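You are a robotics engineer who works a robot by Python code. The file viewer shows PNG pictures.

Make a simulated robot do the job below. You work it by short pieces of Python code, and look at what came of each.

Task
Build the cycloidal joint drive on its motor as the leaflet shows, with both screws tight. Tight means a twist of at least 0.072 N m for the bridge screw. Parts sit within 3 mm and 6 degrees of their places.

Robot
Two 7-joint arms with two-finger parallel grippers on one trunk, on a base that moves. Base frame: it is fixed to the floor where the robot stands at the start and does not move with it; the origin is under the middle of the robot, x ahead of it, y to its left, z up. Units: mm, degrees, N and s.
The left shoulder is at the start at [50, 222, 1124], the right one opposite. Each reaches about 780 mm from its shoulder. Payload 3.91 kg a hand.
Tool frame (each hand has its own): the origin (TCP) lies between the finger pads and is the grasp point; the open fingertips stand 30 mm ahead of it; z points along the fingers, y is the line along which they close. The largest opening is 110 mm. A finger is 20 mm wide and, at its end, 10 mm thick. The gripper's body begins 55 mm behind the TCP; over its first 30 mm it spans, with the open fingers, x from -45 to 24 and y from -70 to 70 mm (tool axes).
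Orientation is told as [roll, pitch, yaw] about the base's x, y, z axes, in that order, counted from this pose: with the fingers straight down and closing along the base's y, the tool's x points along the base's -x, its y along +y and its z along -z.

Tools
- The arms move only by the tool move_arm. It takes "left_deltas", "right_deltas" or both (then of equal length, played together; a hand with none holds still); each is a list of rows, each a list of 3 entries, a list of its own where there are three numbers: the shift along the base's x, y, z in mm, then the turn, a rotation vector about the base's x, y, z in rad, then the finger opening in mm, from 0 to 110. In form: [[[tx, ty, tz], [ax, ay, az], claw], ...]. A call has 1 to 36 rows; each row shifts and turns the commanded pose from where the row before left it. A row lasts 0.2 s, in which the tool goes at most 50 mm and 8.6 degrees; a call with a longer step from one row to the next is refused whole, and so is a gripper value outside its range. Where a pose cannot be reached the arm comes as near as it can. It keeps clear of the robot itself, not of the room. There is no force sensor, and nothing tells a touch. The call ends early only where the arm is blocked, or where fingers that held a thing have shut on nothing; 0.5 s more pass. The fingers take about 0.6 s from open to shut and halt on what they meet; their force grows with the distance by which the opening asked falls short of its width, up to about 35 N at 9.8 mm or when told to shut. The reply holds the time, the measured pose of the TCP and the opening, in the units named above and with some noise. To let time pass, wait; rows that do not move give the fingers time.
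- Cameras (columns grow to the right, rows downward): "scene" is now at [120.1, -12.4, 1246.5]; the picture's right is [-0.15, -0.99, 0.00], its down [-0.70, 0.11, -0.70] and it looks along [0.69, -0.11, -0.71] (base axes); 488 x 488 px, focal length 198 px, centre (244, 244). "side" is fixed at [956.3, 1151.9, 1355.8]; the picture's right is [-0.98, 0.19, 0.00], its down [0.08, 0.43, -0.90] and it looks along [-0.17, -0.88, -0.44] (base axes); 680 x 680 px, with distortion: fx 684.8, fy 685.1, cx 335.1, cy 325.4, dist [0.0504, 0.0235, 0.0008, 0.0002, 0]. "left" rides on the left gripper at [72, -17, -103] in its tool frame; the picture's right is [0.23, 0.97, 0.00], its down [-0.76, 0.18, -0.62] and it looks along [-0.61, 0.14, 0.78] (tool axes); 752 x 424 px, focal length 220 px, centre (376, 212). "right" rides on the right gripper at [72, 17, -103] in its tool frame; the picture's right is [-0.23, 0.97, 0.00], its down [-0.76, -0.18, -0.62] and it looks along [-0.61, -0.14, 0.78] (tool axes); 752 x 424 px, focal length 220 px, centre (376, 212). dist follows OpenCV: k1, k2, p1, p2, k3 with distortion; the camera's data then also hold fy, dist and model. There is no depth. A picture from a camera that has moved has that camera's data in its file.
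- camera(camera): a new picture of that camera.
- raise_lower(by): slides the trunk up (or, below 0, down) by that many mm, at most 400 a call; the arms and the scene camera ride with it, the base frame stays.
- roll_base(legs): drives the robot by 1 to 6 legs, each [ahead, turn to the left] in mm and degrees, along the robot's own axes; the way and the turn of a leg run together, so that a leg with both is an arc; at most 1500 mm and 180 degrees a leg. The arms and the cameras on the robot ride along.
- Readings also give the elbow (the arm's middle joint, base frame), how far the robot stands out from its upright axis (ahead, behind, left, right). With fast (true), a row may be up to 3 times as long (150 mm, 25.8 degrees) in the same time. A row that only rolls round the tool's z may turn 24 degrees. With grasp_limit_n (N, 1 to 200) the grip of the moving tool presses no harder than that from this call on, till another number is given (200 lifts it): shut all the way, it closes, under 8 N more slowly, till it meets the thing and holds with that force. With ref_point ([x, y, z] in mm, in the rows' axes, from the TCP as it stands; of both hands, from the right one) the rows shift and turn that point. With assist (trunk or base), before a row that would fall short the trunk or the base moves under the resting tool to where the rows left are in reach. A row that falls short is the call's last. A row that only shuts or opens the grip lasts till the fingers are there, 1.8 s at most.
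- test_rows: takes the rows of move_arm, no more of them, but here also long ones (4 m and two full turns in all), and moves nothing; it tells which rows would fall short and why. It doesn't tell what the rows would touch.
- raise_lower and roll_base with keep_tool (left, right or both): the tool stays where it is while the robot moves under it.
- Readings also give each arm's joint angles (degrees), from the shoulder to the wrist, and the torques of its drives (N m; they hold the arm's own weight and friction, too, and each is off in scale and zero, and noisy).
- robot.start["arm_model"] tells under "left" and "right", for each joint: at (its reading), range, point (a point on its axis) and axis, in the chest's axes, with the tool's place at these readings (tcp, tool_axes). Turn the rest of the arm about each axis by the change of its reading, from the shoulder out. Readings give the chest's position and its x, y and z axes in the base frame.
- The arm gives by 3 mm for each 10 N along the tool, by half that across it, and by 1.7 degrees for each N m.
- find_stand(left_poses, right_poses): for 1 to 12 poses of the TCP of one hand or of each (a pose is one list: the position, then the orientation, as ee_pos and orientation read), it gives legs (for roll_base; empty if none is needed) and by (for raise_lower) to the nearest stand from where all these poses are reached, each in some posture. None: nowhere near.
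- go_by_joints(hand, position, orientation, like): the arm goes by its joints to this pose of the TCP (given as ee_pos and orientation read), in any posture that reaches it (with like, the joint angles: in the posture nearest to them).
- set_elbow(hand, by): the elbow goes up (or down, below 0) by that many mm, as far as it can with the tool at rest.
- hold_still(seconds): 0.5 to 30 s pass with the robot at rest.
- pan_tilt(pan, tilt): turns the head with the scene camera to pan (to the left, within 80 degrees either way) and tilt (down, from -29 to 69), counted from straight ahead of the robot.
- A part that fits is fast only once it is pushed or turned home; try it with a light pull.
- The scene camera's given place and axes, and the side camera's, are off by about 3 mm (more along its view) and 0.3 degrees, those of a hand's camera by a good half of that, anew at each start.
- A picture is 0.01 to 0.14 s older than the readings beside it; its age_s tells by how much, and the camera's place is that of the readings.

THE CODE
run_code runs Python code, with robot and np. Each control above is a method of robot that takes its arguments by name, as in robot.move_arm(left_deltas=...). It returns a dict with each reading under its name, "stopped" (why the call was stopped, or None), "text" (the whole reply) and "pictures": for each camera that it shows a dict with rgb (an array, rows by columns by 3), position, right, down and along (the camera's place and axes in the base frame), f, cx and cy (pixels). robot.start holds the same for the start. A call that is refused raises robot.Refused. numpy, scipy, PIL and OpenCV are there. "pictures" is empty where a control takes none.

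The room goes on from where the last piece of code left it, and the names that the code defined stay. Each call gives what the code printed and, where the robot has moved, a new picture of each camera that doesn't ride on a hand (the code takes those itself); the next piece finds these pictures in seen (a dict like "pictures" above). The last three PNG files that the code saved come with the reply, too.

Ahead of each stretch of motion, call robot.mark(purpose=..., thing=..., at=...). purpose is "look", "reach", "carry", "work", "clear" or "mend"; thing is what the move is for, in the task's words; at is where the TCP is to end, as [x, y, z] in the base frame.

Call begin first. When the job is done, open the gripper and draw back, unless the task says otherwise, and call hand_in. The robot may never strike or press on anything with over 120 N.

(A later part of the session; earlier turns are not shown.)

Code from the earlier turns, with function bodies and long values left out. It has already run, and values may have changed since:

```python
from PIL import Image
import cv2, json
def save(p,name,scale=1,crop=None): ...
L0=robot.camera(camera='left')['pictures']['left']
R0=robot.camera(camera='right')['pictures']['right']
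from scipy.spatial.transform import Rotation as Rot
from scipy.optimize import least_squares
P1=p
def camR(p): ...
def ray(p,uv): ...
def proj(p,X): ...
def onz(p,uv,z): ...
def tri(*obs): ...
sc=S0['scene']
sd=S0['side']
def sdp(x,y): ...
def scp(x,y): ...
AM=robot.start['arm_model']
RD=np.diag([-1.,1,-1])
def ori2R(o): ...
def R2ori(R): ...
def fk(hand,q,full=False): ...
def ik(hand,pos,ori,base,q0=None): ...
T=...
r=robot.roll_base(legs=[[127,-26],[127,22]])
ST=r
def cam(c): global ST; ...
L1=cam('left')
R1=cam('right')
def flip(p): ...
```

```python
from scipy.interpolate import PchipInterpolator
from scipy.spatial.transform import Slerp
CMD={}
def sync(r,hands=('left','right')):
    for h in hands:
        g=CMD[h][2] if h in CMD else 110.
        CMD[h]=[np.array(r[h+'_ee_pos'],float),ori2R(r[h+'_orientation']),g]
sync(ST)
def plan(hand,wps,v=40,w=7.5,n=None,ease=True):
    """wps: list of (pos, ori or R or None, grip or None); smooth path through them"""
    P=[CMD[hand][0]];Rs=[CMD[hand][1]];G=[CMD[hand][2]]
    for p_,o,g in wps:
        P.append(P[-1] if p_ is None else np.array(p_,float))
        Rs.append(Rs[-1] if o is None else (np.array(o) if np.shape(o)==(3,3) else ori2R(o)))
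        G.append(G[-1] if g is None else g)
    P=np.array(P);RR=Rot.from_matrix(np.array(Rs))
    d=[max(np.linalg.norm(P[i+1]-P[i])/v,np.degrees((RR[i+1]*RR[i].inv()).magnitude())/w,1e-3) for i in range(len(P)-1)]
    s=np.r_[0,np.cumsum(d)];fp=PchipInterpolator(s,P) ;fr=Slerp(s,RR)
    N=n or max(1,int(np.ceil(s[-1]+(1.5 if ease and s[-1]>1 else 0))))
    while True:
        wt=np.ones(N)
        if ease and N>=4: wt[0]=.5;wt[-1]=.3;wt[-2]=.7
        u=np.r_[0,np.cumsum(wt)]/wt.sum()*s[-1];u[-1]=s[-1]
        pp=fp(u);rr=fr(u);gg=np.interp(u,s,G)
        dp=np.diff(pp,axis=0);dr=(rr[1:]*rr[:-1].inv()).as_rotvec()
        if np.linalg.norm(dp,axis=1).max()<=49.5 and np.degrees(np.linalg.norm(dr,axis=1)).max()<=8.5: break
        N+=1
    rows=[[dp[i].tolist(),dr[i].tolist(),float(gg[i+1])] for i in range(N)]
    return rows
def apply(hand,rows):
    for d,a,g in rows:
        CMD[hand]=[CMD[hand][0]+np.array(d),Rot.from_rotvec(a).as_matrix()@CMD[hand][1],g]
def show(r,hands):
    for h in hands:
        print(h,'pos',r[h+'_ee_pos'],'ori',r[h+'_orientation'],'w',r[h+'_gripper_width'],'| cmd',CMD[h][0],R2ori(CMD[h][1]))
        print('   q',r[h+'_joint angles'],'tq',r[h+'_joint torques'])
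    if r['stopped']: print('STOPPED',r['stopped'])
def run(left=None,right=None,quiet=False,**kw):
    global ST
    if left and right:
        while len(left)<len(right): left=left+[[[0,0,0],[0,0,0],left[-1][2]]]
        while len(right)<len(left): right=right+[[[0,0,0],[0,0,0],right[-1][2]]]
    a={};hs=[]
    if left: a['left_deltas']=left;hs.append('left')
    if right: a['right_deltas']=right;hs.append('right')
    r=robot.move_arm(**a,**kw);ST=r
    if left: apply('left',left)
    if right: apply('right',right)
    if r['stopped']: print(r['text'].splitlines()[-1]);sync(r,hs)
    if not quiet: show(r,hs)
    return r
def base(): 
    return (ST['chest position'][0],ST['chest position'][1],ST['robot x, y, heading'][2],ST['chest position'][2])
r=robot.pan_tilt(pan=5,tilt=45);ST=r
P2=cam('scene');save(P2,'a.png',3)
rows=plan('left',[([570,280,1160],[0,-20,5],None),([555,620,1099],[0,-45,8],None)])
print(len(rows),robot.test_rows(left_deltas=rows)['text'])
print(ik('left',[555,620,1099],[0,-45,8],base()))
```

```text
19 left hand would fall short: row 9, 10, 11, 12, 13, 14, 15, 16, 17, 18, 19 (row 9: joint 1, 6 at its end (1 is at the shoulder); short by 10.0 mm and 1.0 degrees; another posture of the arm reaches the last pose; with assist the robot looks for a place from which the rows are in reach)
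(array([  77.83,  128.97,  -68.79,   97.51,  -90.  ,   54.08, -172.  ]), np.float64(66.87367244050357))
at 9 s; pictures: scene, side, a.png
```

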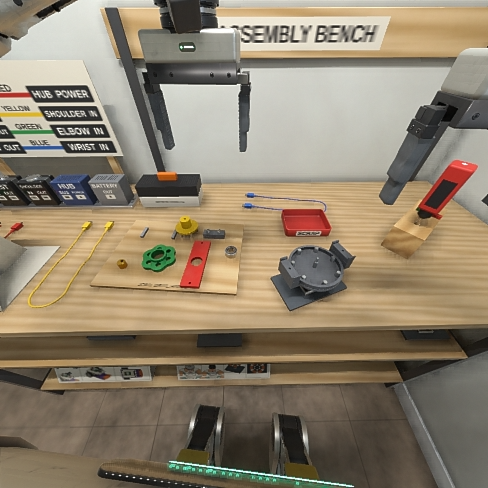

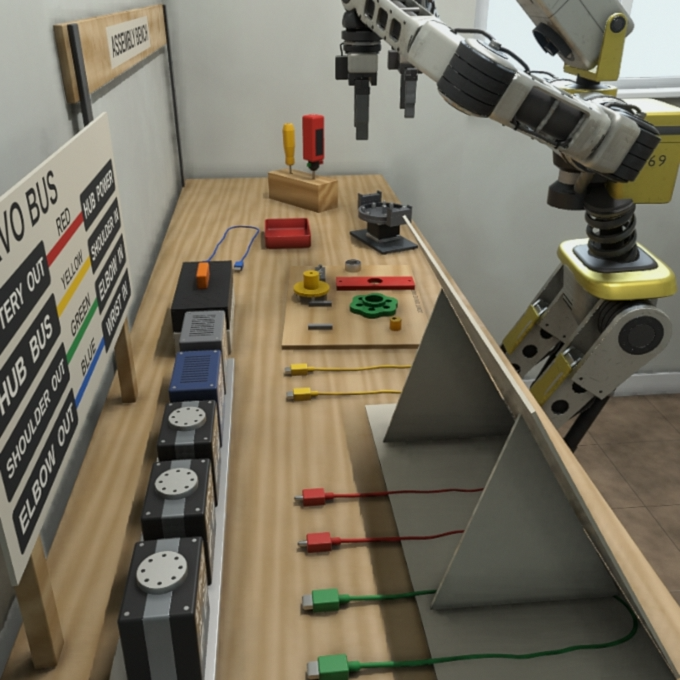

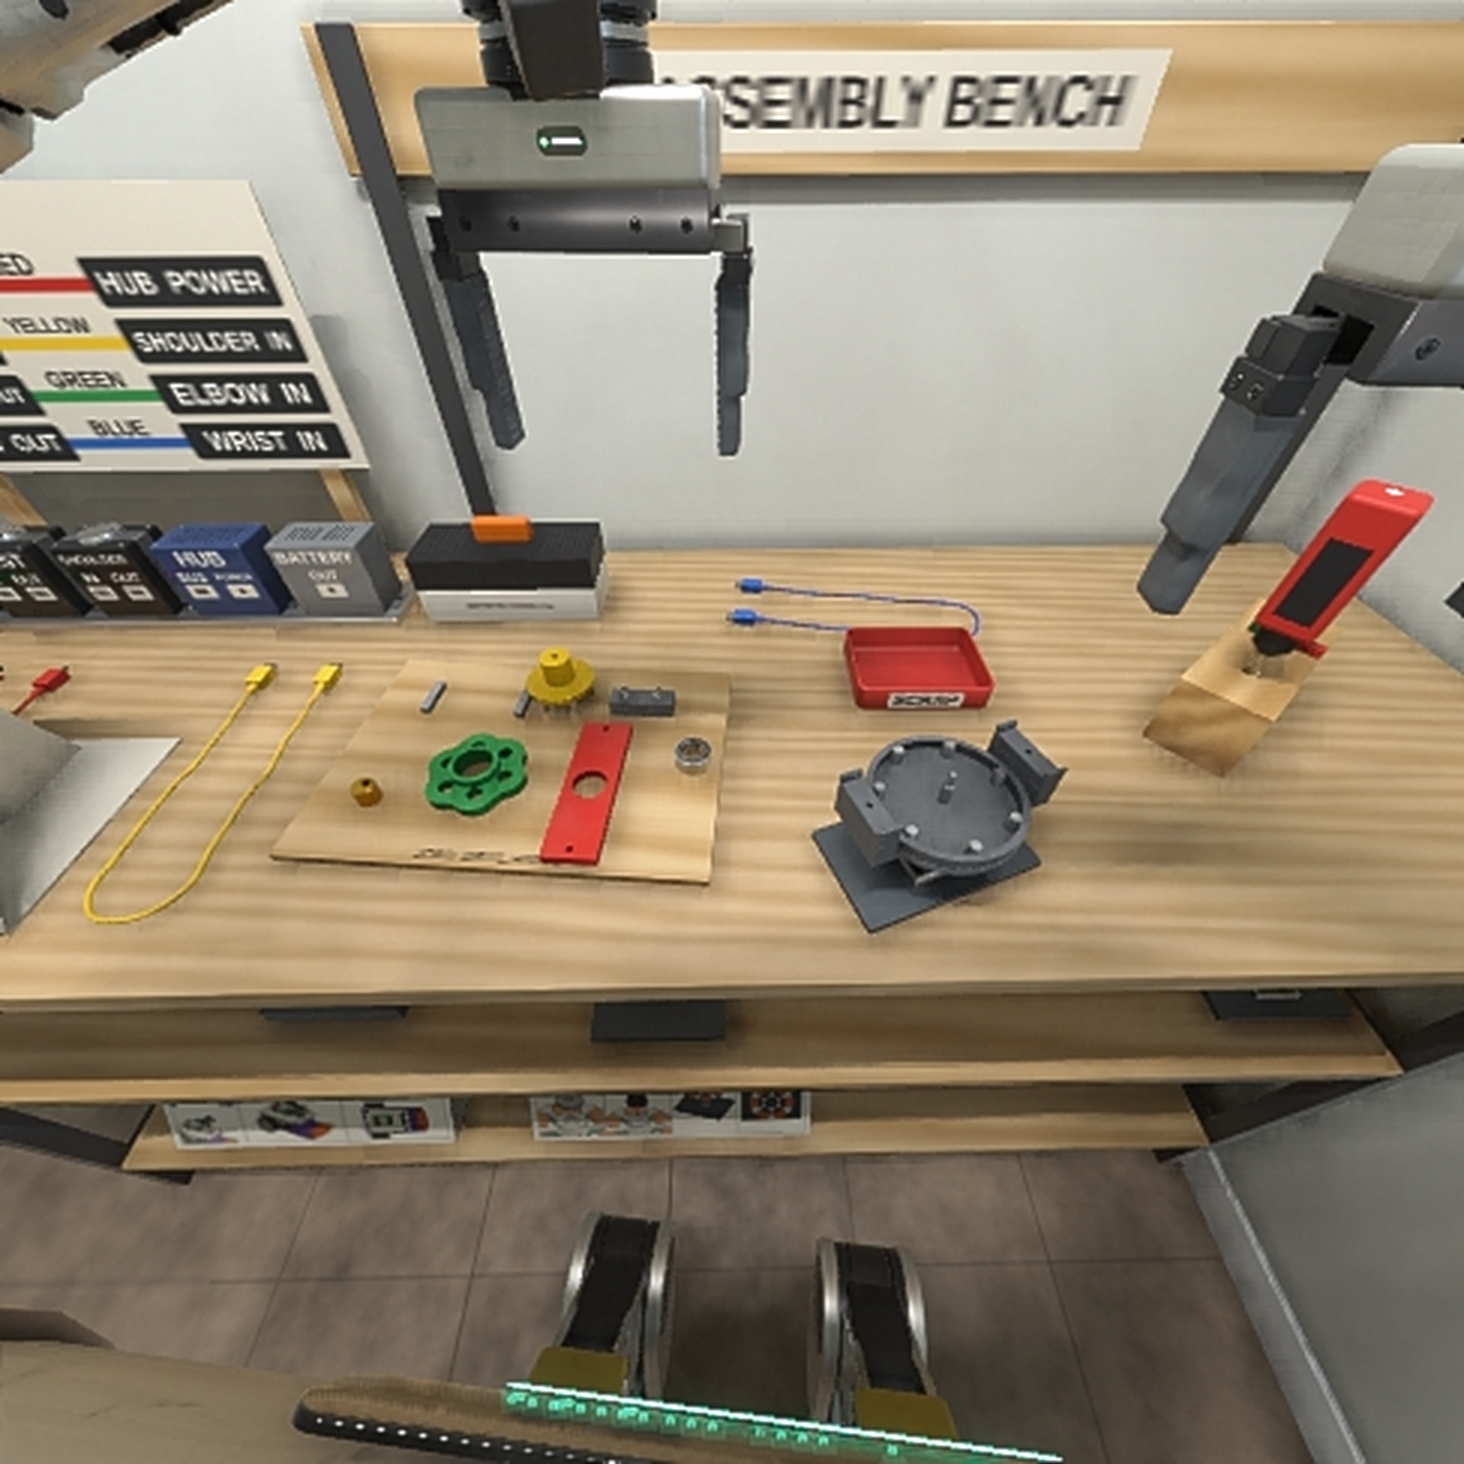

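```python
for mid,end in [(([600,250,1090],[0,-15,20]),([555,570,1080],[0,-47,30])),(([600,250,1070],[0,-15,25]),([550,570,1060],[0,-52,32])),(([600,280,1060],[0,-10,30]),([550,590,1070],[10,-45,28]))]:
    rows=plan('left',[mid+(None,),end+(None,)])
    print(len(rows),robot.test_rows(left_deltas=rows)['text'])
    print(ik('left',*mid,base()),ik('left',*end,base()))
```

```text
18 every row is in reach
(array([ 123.08,   85.59,  -91.04,  124.4 ,  -83.92,  109.7 , -110.94]), np.float64(0.006574916435962184)) (array([  86.  ,  131.16,  -72.85,  106.03,  -98.38,   58.05, -159.89]), np.float64(0.007898616863477856))
18 every row is in reach
(array([ 117.38,   86.55,  -89.11,  126.39,  -86.57,  108.02, -105.41]), np.float64(0.006196084285354649)) (array([  79.03,  136.09,  -77.89,  110.88, -103.27,   43.11, -151.34]), np.float64(0.011159763151677002))
19 every row is in reach
(array([  91.37,   89.77,  -65.12,  121.43,  -85.86,  109.42, -107.76]), np.float64(0.008613081235788208)) (array([  74.66,  131.18,  -71.49,  105.46, -104.26,   54.86, -152.66]), np.float64(0.008691139492495571))
at 9 s; pictures: scene, side
```

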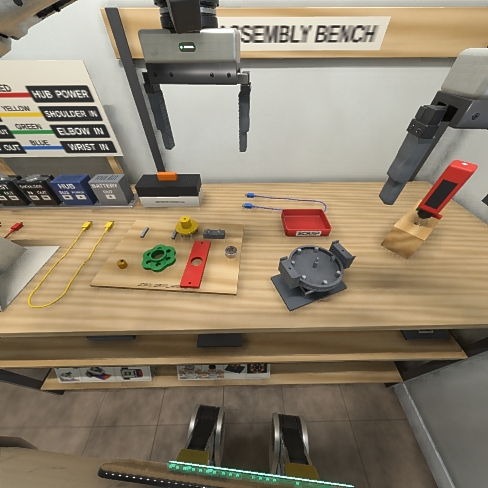

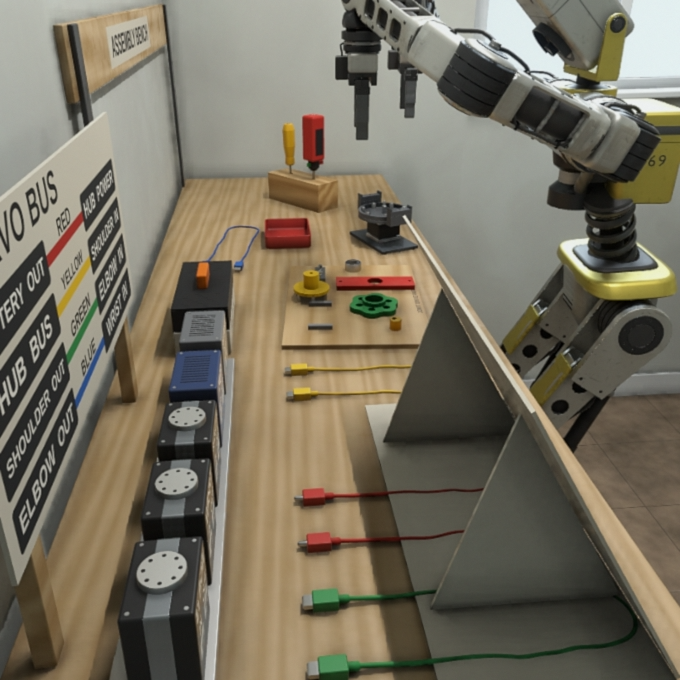

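```python
rows=plan('left',[([595,250,1090],[0,-15,20],None),([553,570,1080],[0,-47,30],None)])
print(robot.test_rows(left_deltas=rows)['text'])
robot.mark(purpose='look',thing='leaflet',at=[553,570,1080])
r=run(left=rows)
print(r['pictures'].keys())
def camavg(c,n=4):
    ps=[cam(c) for i in range(n)]
    p=dict(ps[-1]);p['rgbf']=np.mean([q['rgb'].astype(np.float32) for q in ps],0);p['rgb']=np.clip(p['rgbf']+.5,0,255).astype(np.uint8)
    for k in ('position','right','down','along'): p[k]=np.mean([q[k] for q in ps],0)
    p['cam']=c
    return p
L2=camavg('left')
save(flip(L2),'a.png',2)
```

```text
every row is in reach
left pos [553.4, 571.9, 1079.7] ori [0.2, -47.0, 29.5] w 110.0 | cmd [ 553.  570. 1080.] [ -0. -47.  30.]
   q [119.3, 126.7, -81.9, 105.8, -111.8, 79.2, -166.9] tq [-1.22, -5.36, 5.79, 0.5, -0.11, -0.78, -0.15]
dict_keys([])
at 13 s; pictures: scene, side, a.png
```

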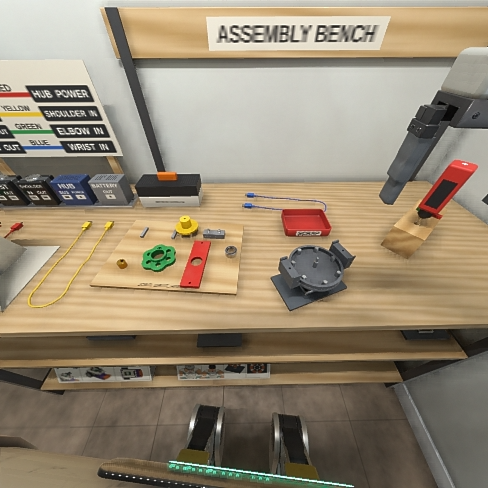

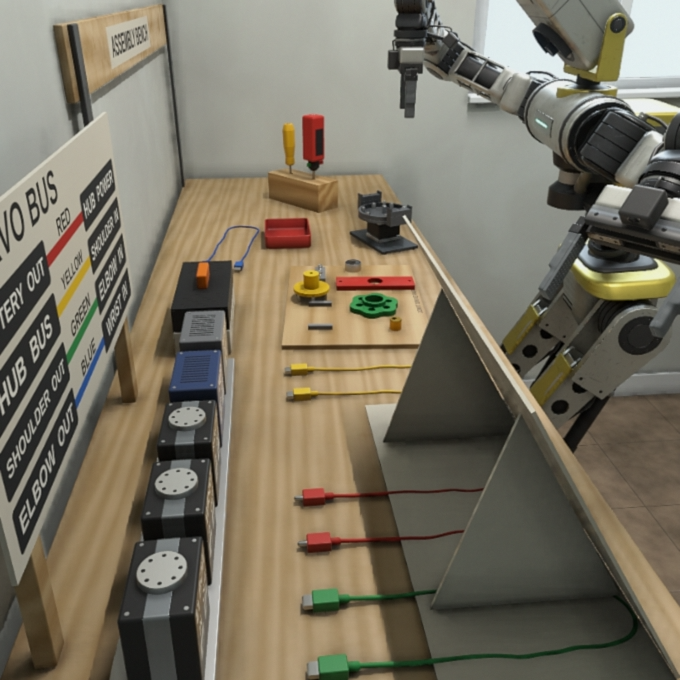

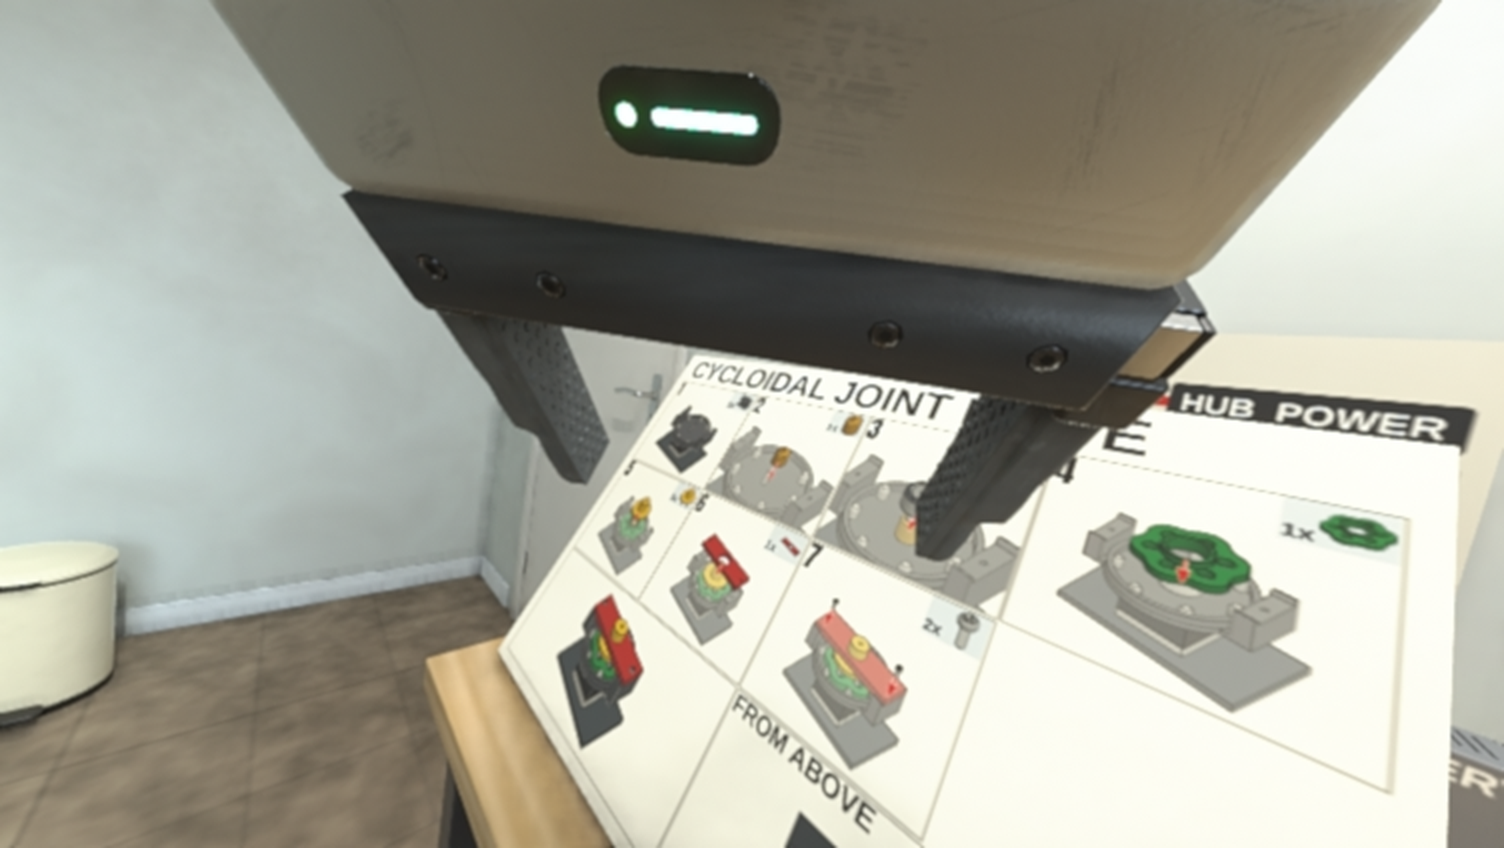

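```python
im=np.ascontiguousarray(flip(L2))
src=np.float32([[683,383],[1410,519],[1391,793],[637,461],[922,838],[575,548],[738,685]])/2
dst=np.float32([[0,0],[400,0],[400,80],[0,80],[300,160],[0,160],[200,160]])*4+20
H,_=cv2.findHomography(src,dst)
o=cv2.warpPerspective(im,H,(1640,1050),flags=cv2.INTER_CUBIC)
o=cv2.addWeighted(o,1.8,cv2.GaussianBlur(o,(0,0),5),-.8,0)
save(o,'a.png')
P3=camavg('scene',6);R3=camavg('right',6);D3=camavg('side',6)
save(flip(R3),'b.png',8,(235,240,380,380))
save(flip(L1),'c.png',6,(190,230,420,410))
```

```text
at 13 s; pictures: a.png, b.png, c.png
```

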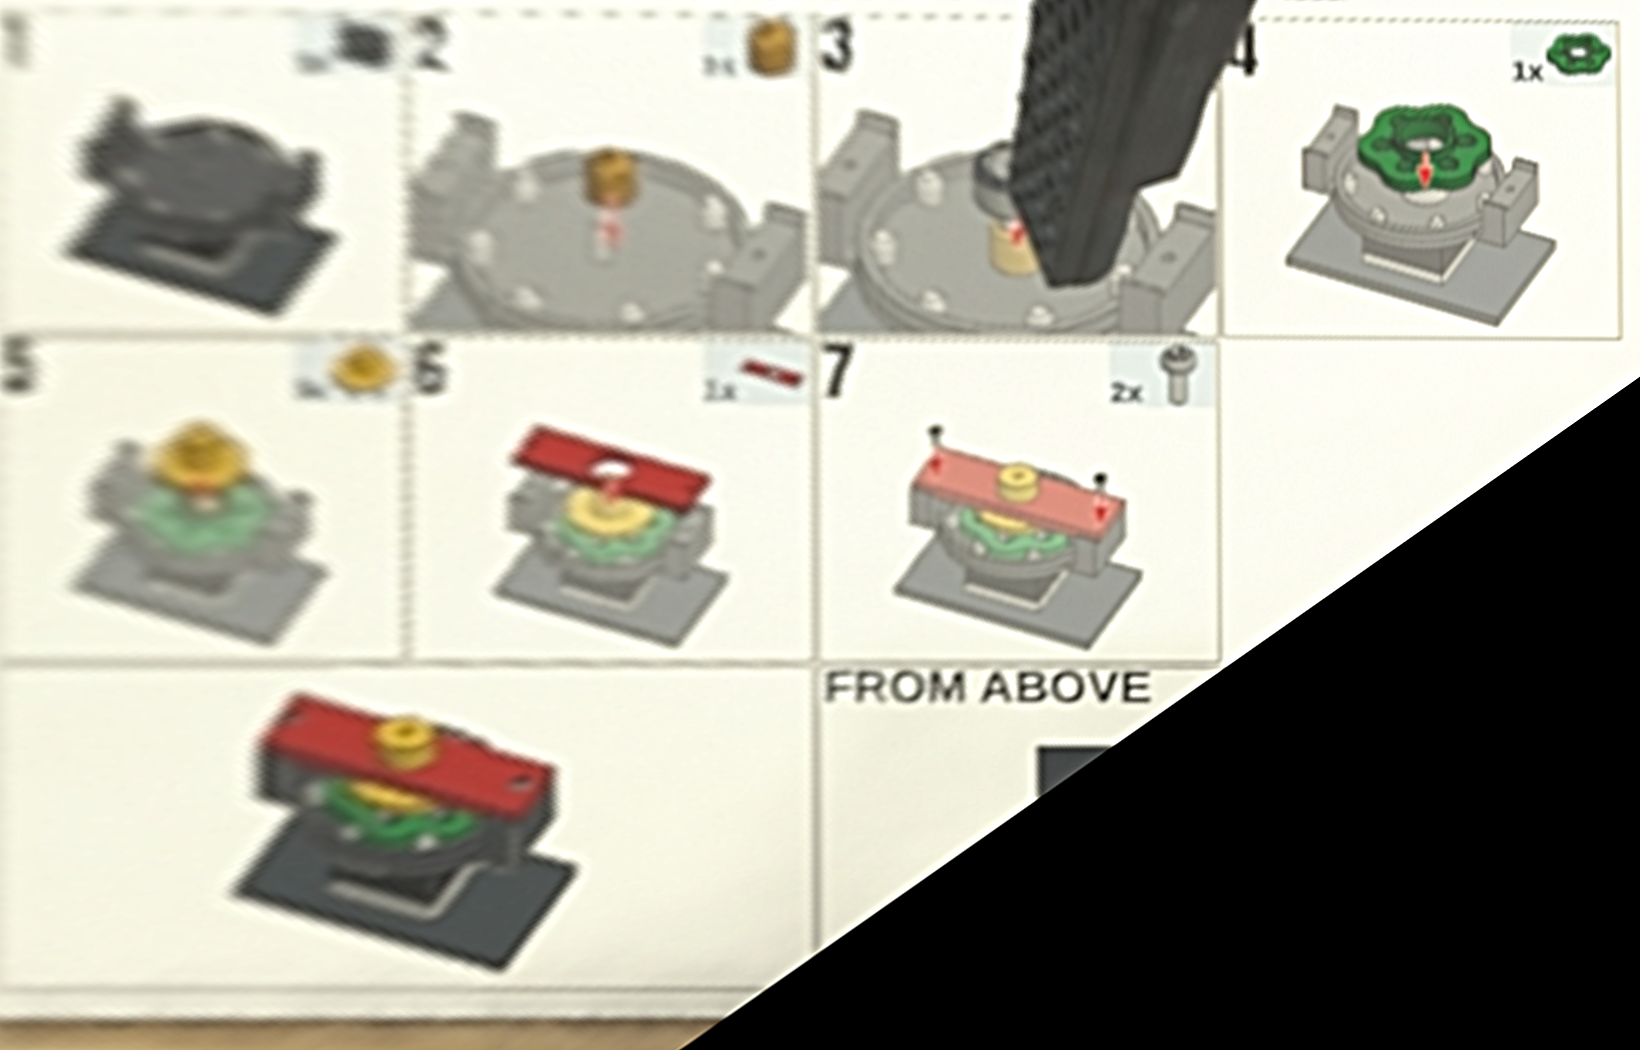

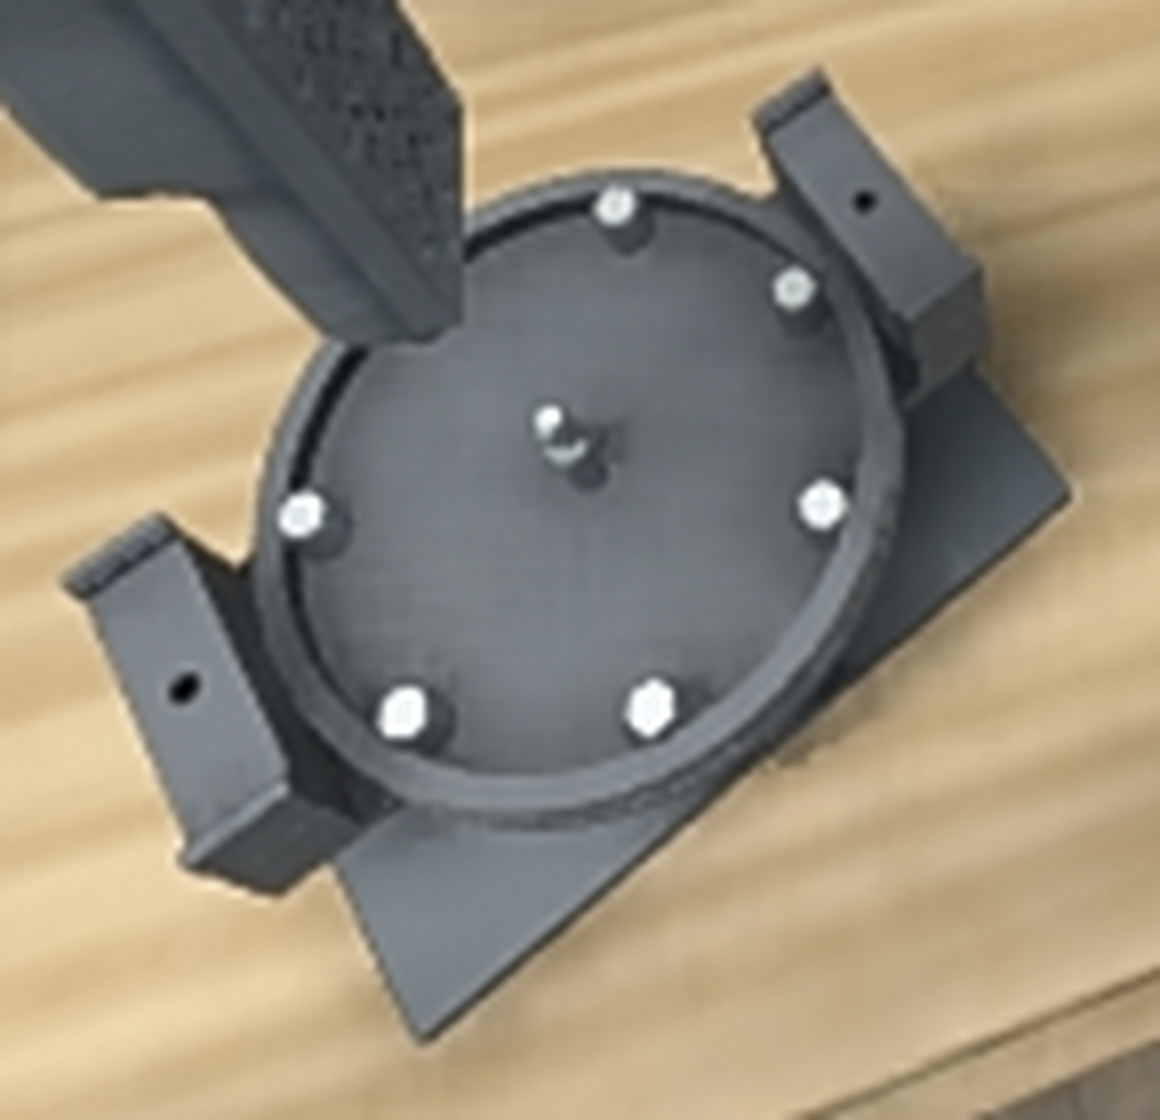

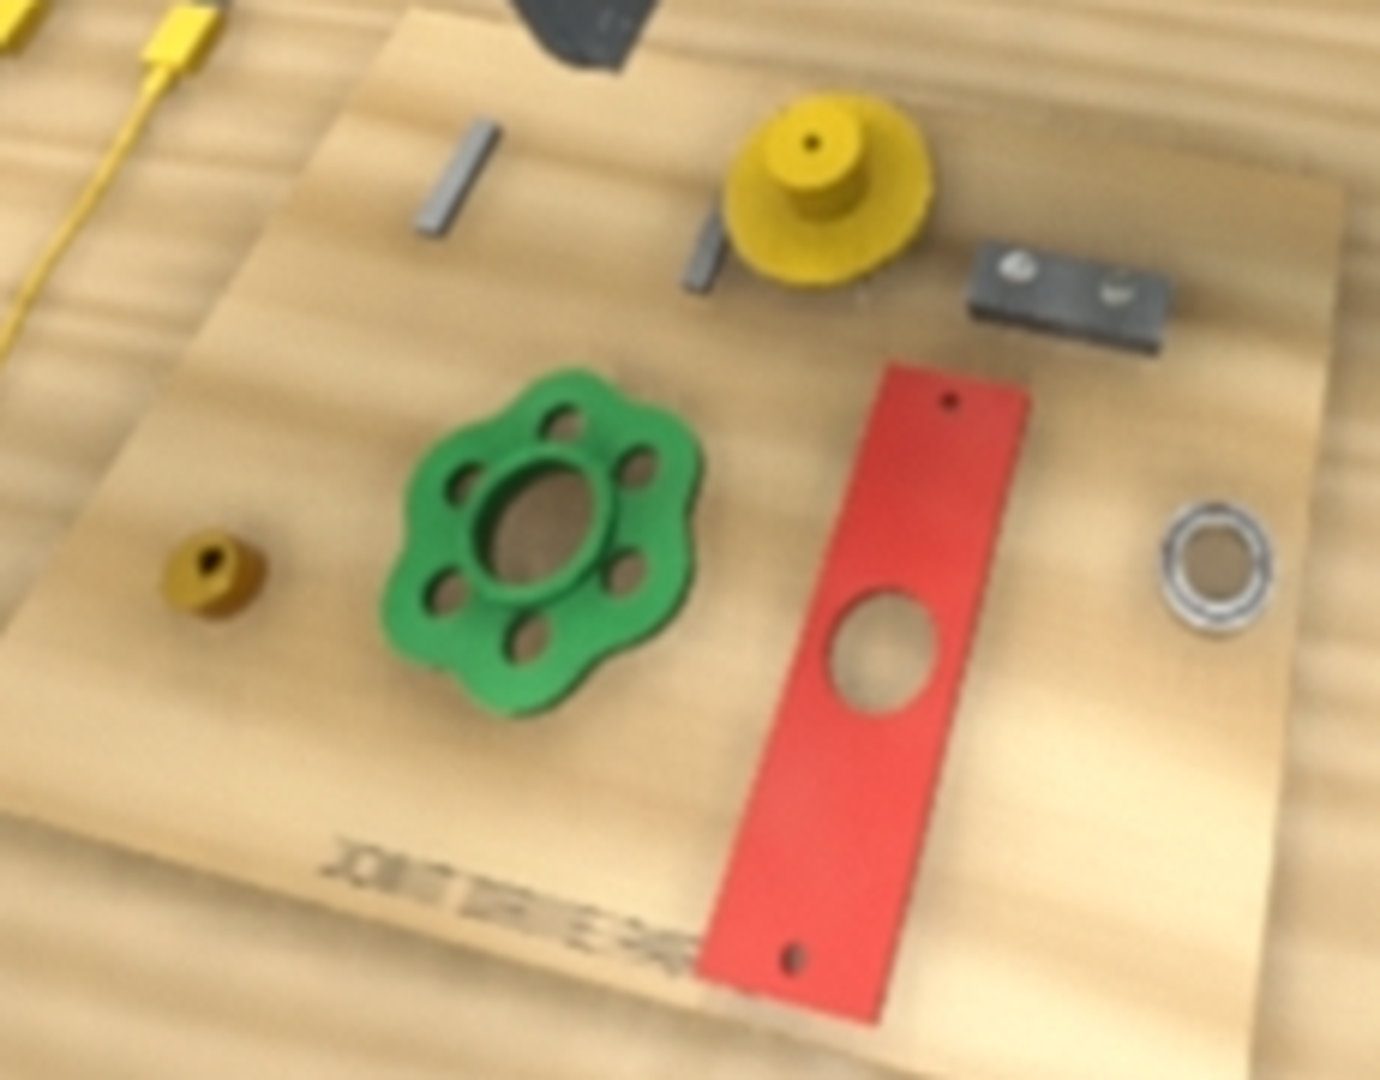

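```python
from PIL import ImageDraw
from scipy.ndimage import map_coordinates
CAL={c:np.zeros(6) for c in ('left','right','scene','side')}
for q_,c in [(L0,'left'),(L1,'left'),(R0,'right'),(R1,'right'),(sc,'scene'),(P1,'scene'),(P2,'scene'),(sd,'side')]: q_['cam']=c
def C(p,cal=None):
    k=(cal or CAL)[p['cam']];R=camR(p);q=dict(p)
    q['position']=np.array(p['position'])+R@k[:3]
    R2=R@Rot.from_rotvec(np.radians(k[3:6])).as_matrix()
    q['right'],q['down'],q['along']=R2.T
    return q
def samp(p,X):
    uv=proj(C(p),X)-.5
    src=p.get('rgbf',p['rgb'].astype(np.float32))
    return cv2.remap(src,uv[...,0].astype(np.float32),uv[...,1].astype(np.float32),cv2.INTER_CUBIC)
def ortho(p,c,z,half,s,grid=10,gain=1,circles=(),polys=()):
    n=int(2*half*s);a=half-(np.arange(n)+.5)/s
    X=np.stack([np.repeat((c[0]+a)[:,None],n,1),np.repeat((c[1]+a)[None,:],n,0),np.full((n,n),z)],-1)
    im=Image.fromarray(np.clip(samp(p,X)*gain,0,255).astype(np.uint8));d=ImageDraw.Draw(im)
    px=lambda x,y:((c[1]+half-y)*s,(c[0]+half-x)*s)
    if grid:
        xs=np.arange(np.ceil((c[0]-half)/grid),(c[0]+half)/grid)*grid;ys=np.arange(np.ceil((c[1]-half)/grid),(c[1]+half)/grid)*grid
        for x in xs:
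            d.text((2,px(x,0)[1]-5),'%d'%x,fill=(0,255,255))
            for y in ys:
                u,v=px(x,y);d.line([u-2,v,u+2,v],fill=(0,255,255));d.line([u,v-2,u,v+2],fill=(0,255,255))
        for y in ys: d.text((px(0,y)[0]-10,2),'%d'%y,fill=(0,255,255))
    for x,y,r in circles:
        u,v=px(x,y);d.ellipse([u-r*s,v-r*s,u+r*s,v+r*s],outline=(255,0,255))
    for pl in polys: d.line([px(q[0],q[1]) for q in pl],fill=(255,0,255))
    return im
def zoom(p,X,half,s,curves=(),gain=1,pts=()):
    """crop round the 3D point X, hand pictures turned upright"""
    pc=C(p);u,v=np.round(proj(pc,X)).astype(int);fl=p['cam'] in('left','right')
    n=2*half*s;a=(np.arange(n)+.5)/s-half
    if fl:a=-a
    U,V=np.meshgrid(u+a-.5,v+a-.5)
    src=p.get('rgbf',p['rgb'].astype(np.float32))
    im=Image.fromarray(np.clip(cv2.remap(src,U.astype(np.float32),V.astype(np.float32),cv2.INTER_CUBIC)*gain,0,255).astype(np.uint8));d=ImageDraw.Draw(im)
    tp=lambda Q:((proj(pc,Q)-[u,v])*(-1 if fl else 1)+half)*s
    for cu in curves:
        for q in tp(np.array(cu)): d.rectangle([q[0]-.5,q[1]-.5,q[0]+.5,q[1]+.5],fill=(255,0,255))
    for Q in pts:
        q=tp(np.array(Q));d.line([q[0]-5,q[1],q[0]+5,q[1]],fill=(0,255,0));d.line([q[0],q[1]-5,q[0],q[1]+5],fill=(0,255,0))
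    im.uv=lambda x,y:tuple(np.array([u,v])+(np.array([x,y])/s-half)*(-1 if fl else 1))
    return im
def circ(c,r,z=None,n=48,a0=0,a1=360):
    t=np.radians(np.linspace(a0,a1,n,endpoint=(a1-a0)<360));return np.stack([c[0]+r*np.cos(t),c[1]+r*np.sin(t),np.full(n,c[2] if z is None else z)],-1)
def tile(ims,name,cols=None):
    cols=cols or len(ims);w=max(i.width for i in ims);h=max(i.height for i in ims);rows=-(-len(ims)//cols)
    o=Image.new('RGB',(w*cols,h*rows))
    for k,i in enumerate(ims): o.paste(i,((k%cols)*w,(k//cols)*h))
    o.save(name)
f3=lambda x,y:(752-(235+x/8),424-(240+y/8))
f1=lambda x,y:(752-x/2,424-y/2)
print('holeL',tri((R3,f3(184,689)),(P2,(870/3,804/3)),(L0,(333/2,256/2)),(R0,(824/2,446/2))))
print('holeR',tri((R3,f3(864,202)),(P2,(1028/3,753/3)),(L0,(160/2,262/2)),(L1,f1(1226,815))))
print('tip',tri((R3,f3(548,419)),(P2,(953/3,774/3)),(L0,(243/2,261/2)),(R0,(759/2,472/2)),(sd,sdp(538,412))))
M=[570,-253,930]
tile([zoom(q_,M,14,16,gain=1.3) for q_ in (R3,R0,L0,P3,D3,sc)],'a.png',3)
tile([ortho(R3,M,922,90,6)],'b.png')
```

```text
holeL (array([ 549.09, -187.41,  940.08]), [[-0.5, 0.8], [-0.5, 0.8], [-1.4, 0.3], [0.4, -0.1]])
holeR (array([ 583.64, -311.64,  937.36]), [[-0.5, 0.8], [-0.9, 0.5], [-0.4, 0.5], [-1.3, -1.5]])
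tip (array([ 568.69, -251.32,  939.66]), [[-2.0, 2.5], [-0.4, 0.5], [-0.8, 0.9], [1.2, -0.1], [1.4, 0.3]])
at 13 s; pictures: a.png, b.png
```

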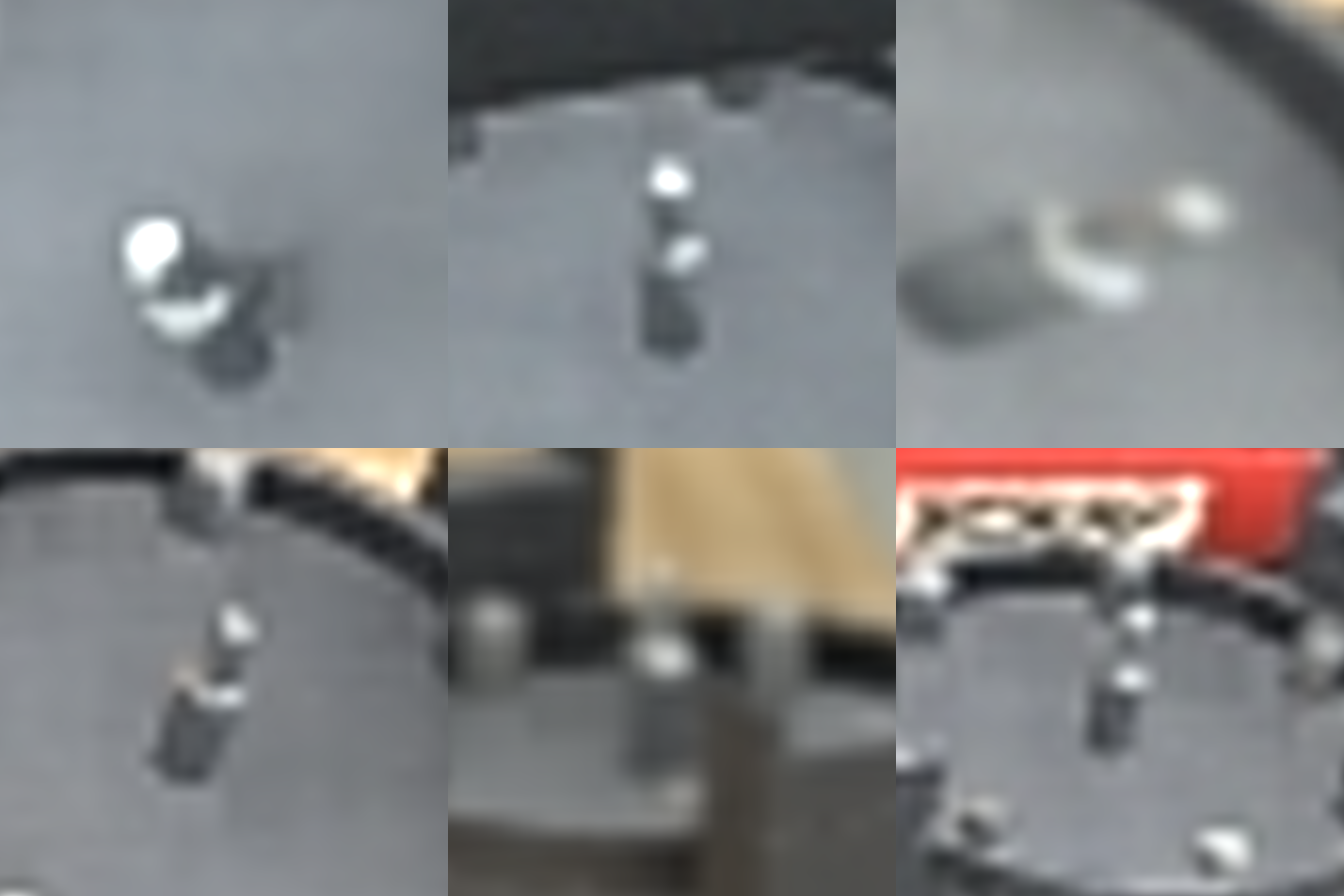

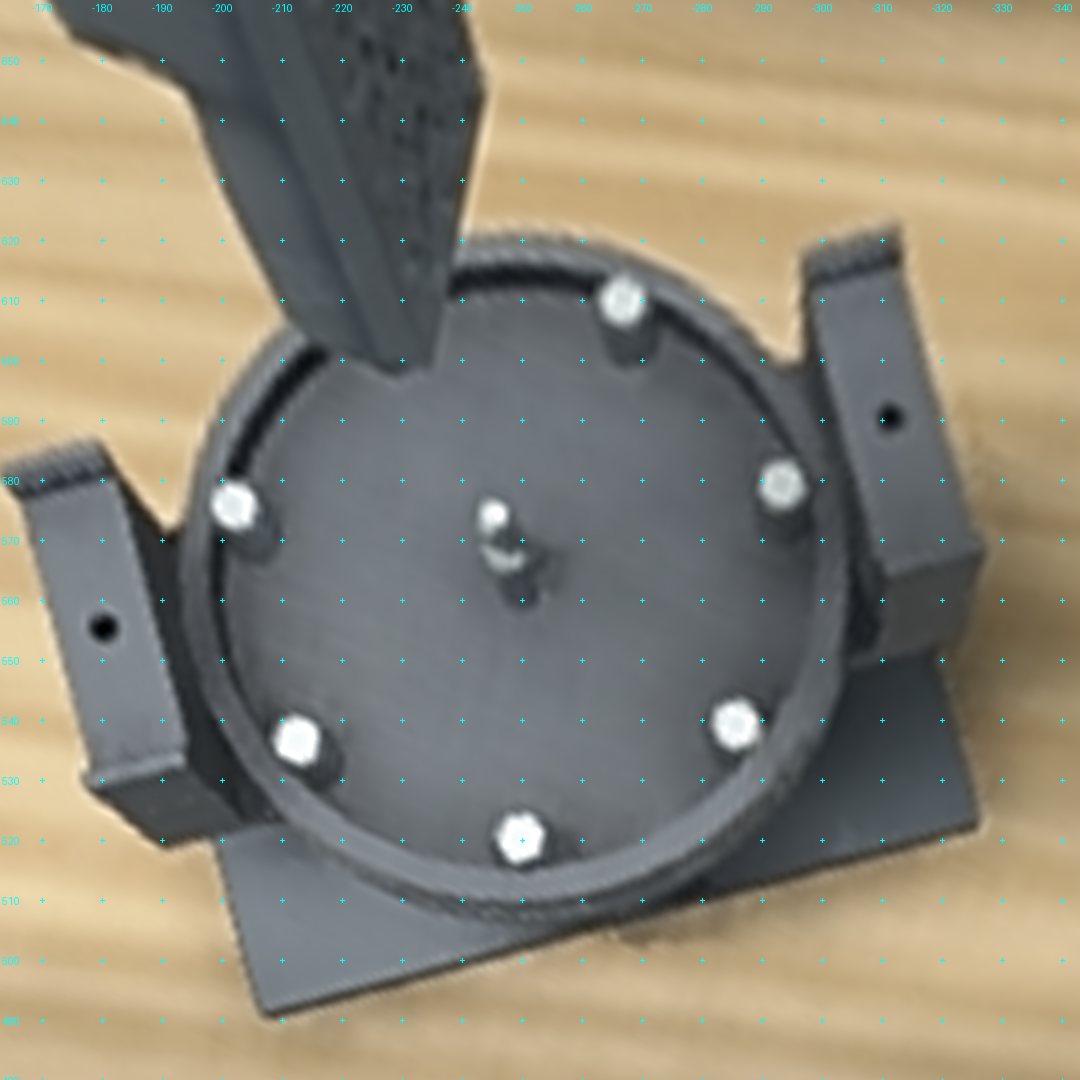

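```python
rr=plan('right',[([620,-272,995],[0,0,-5],None)],n=8)
rl=plan('left',[([545,500,1050],[0,-20,30],None)],n=len(rr))
print(robot.test_rows(left_deltas=rl,right_deltas=rr)['text'])
for h,pp,o in [('left',[566,-250,950],[0,0,-20]),('left',[566,-250,1010],[0,0,-20]),('left',[780,41,910],[0,0,0]),('right',[555,-420,940],[0,0,15])]:
    print(h,pp,ik(h,pp,o,base()))
```

```text
every row is in reach
left [566, -250, 950] (array([  99.62,   -7.71,  -98.25,   76.39,  -78.42,   83.11, -105.89]), np.float64(0.004290650973085862))
left [566, -250, 1010] (array([ 109.01,   -7.98,  -98.05,   74.43,  -68.94,   85.18, -108.42]), np.float64(0.004725782279902889))
left [780, 41, 910] (array([  92.72,   33.37,  -99.63,   71.94,  -85.3 ,   82.99, -130.51]), np.float64(0.0019619763456275954))
right [555, -420, 940] (array([  97.98,   63.11,  -98.78,  108.92,  -87.13,   87.27, -160.94]), np.float64(0.005851159258125707))
at 13 s; pictures: scene, side
```

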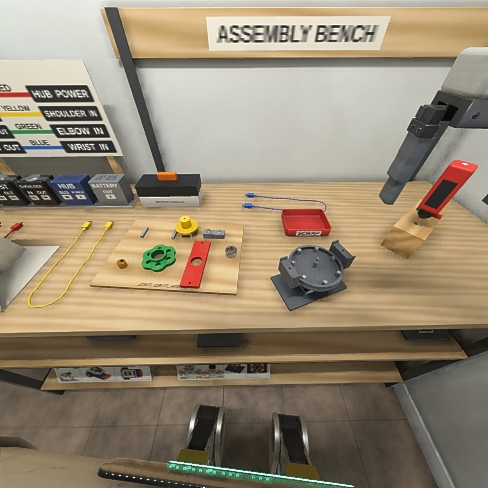

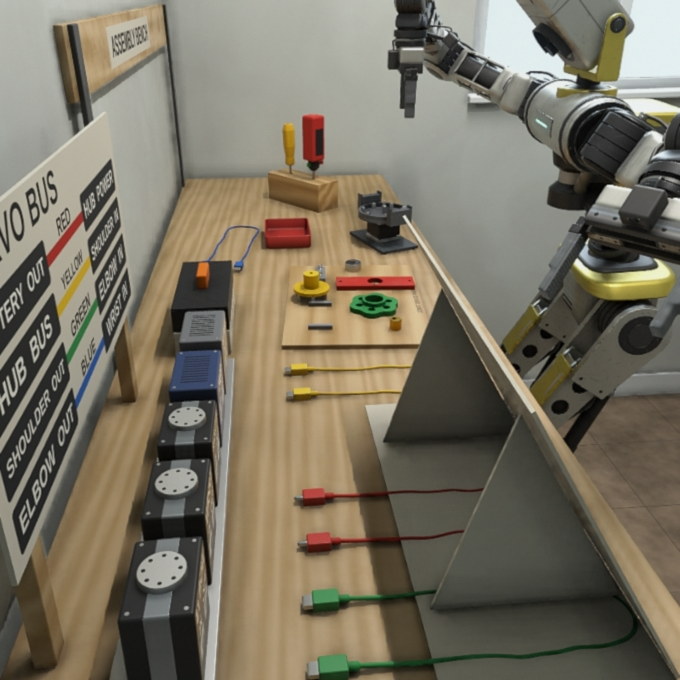

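```python
robot.mark(purpose='look',thing='motor shaft and leaflet top view',at=[620,-272,995])
r=run(left=rl,right=rr)
L4=camavg('left');R4=camavg('right')
save(flip(L4),'a.png',2);save(flip(R4),'b.png',2)
M=[566.5,-249.5,925]
tile([zoom(R4,M,20,16),ortho(R4,M,925,10,32,grid=5)],'c.png')
```

```text
left pos [544.0, 500.2, 1049.9] ori [0.1, -20.0, 29.9] w 110.0 | cmd [ 545.  500. 1050.] [  0. -20.  30.]
   q [103.8, 118.1, -76.4, 106.2, -98.9, 98.7, -154.2] tq [1.07, -1.3, 6.03, -0.99, 0.02, -0.39, -0.24]
right pos [620.4, -272.3, 995.2] ori [0.0, -0.3, -5.1] w 110.2 | cmd [ 620. -272.  995.] [ 0.  0. -5.]
   q [101.2, 34.7, -93.3, 97.1, -80.7, 91.8, -124.1] tq [11.91, 0.49, 4.64, -0.5, 0.01, -0.12, 0.07]
at 15 s; pictures: scene, side, a.png, b.png, c.png
```

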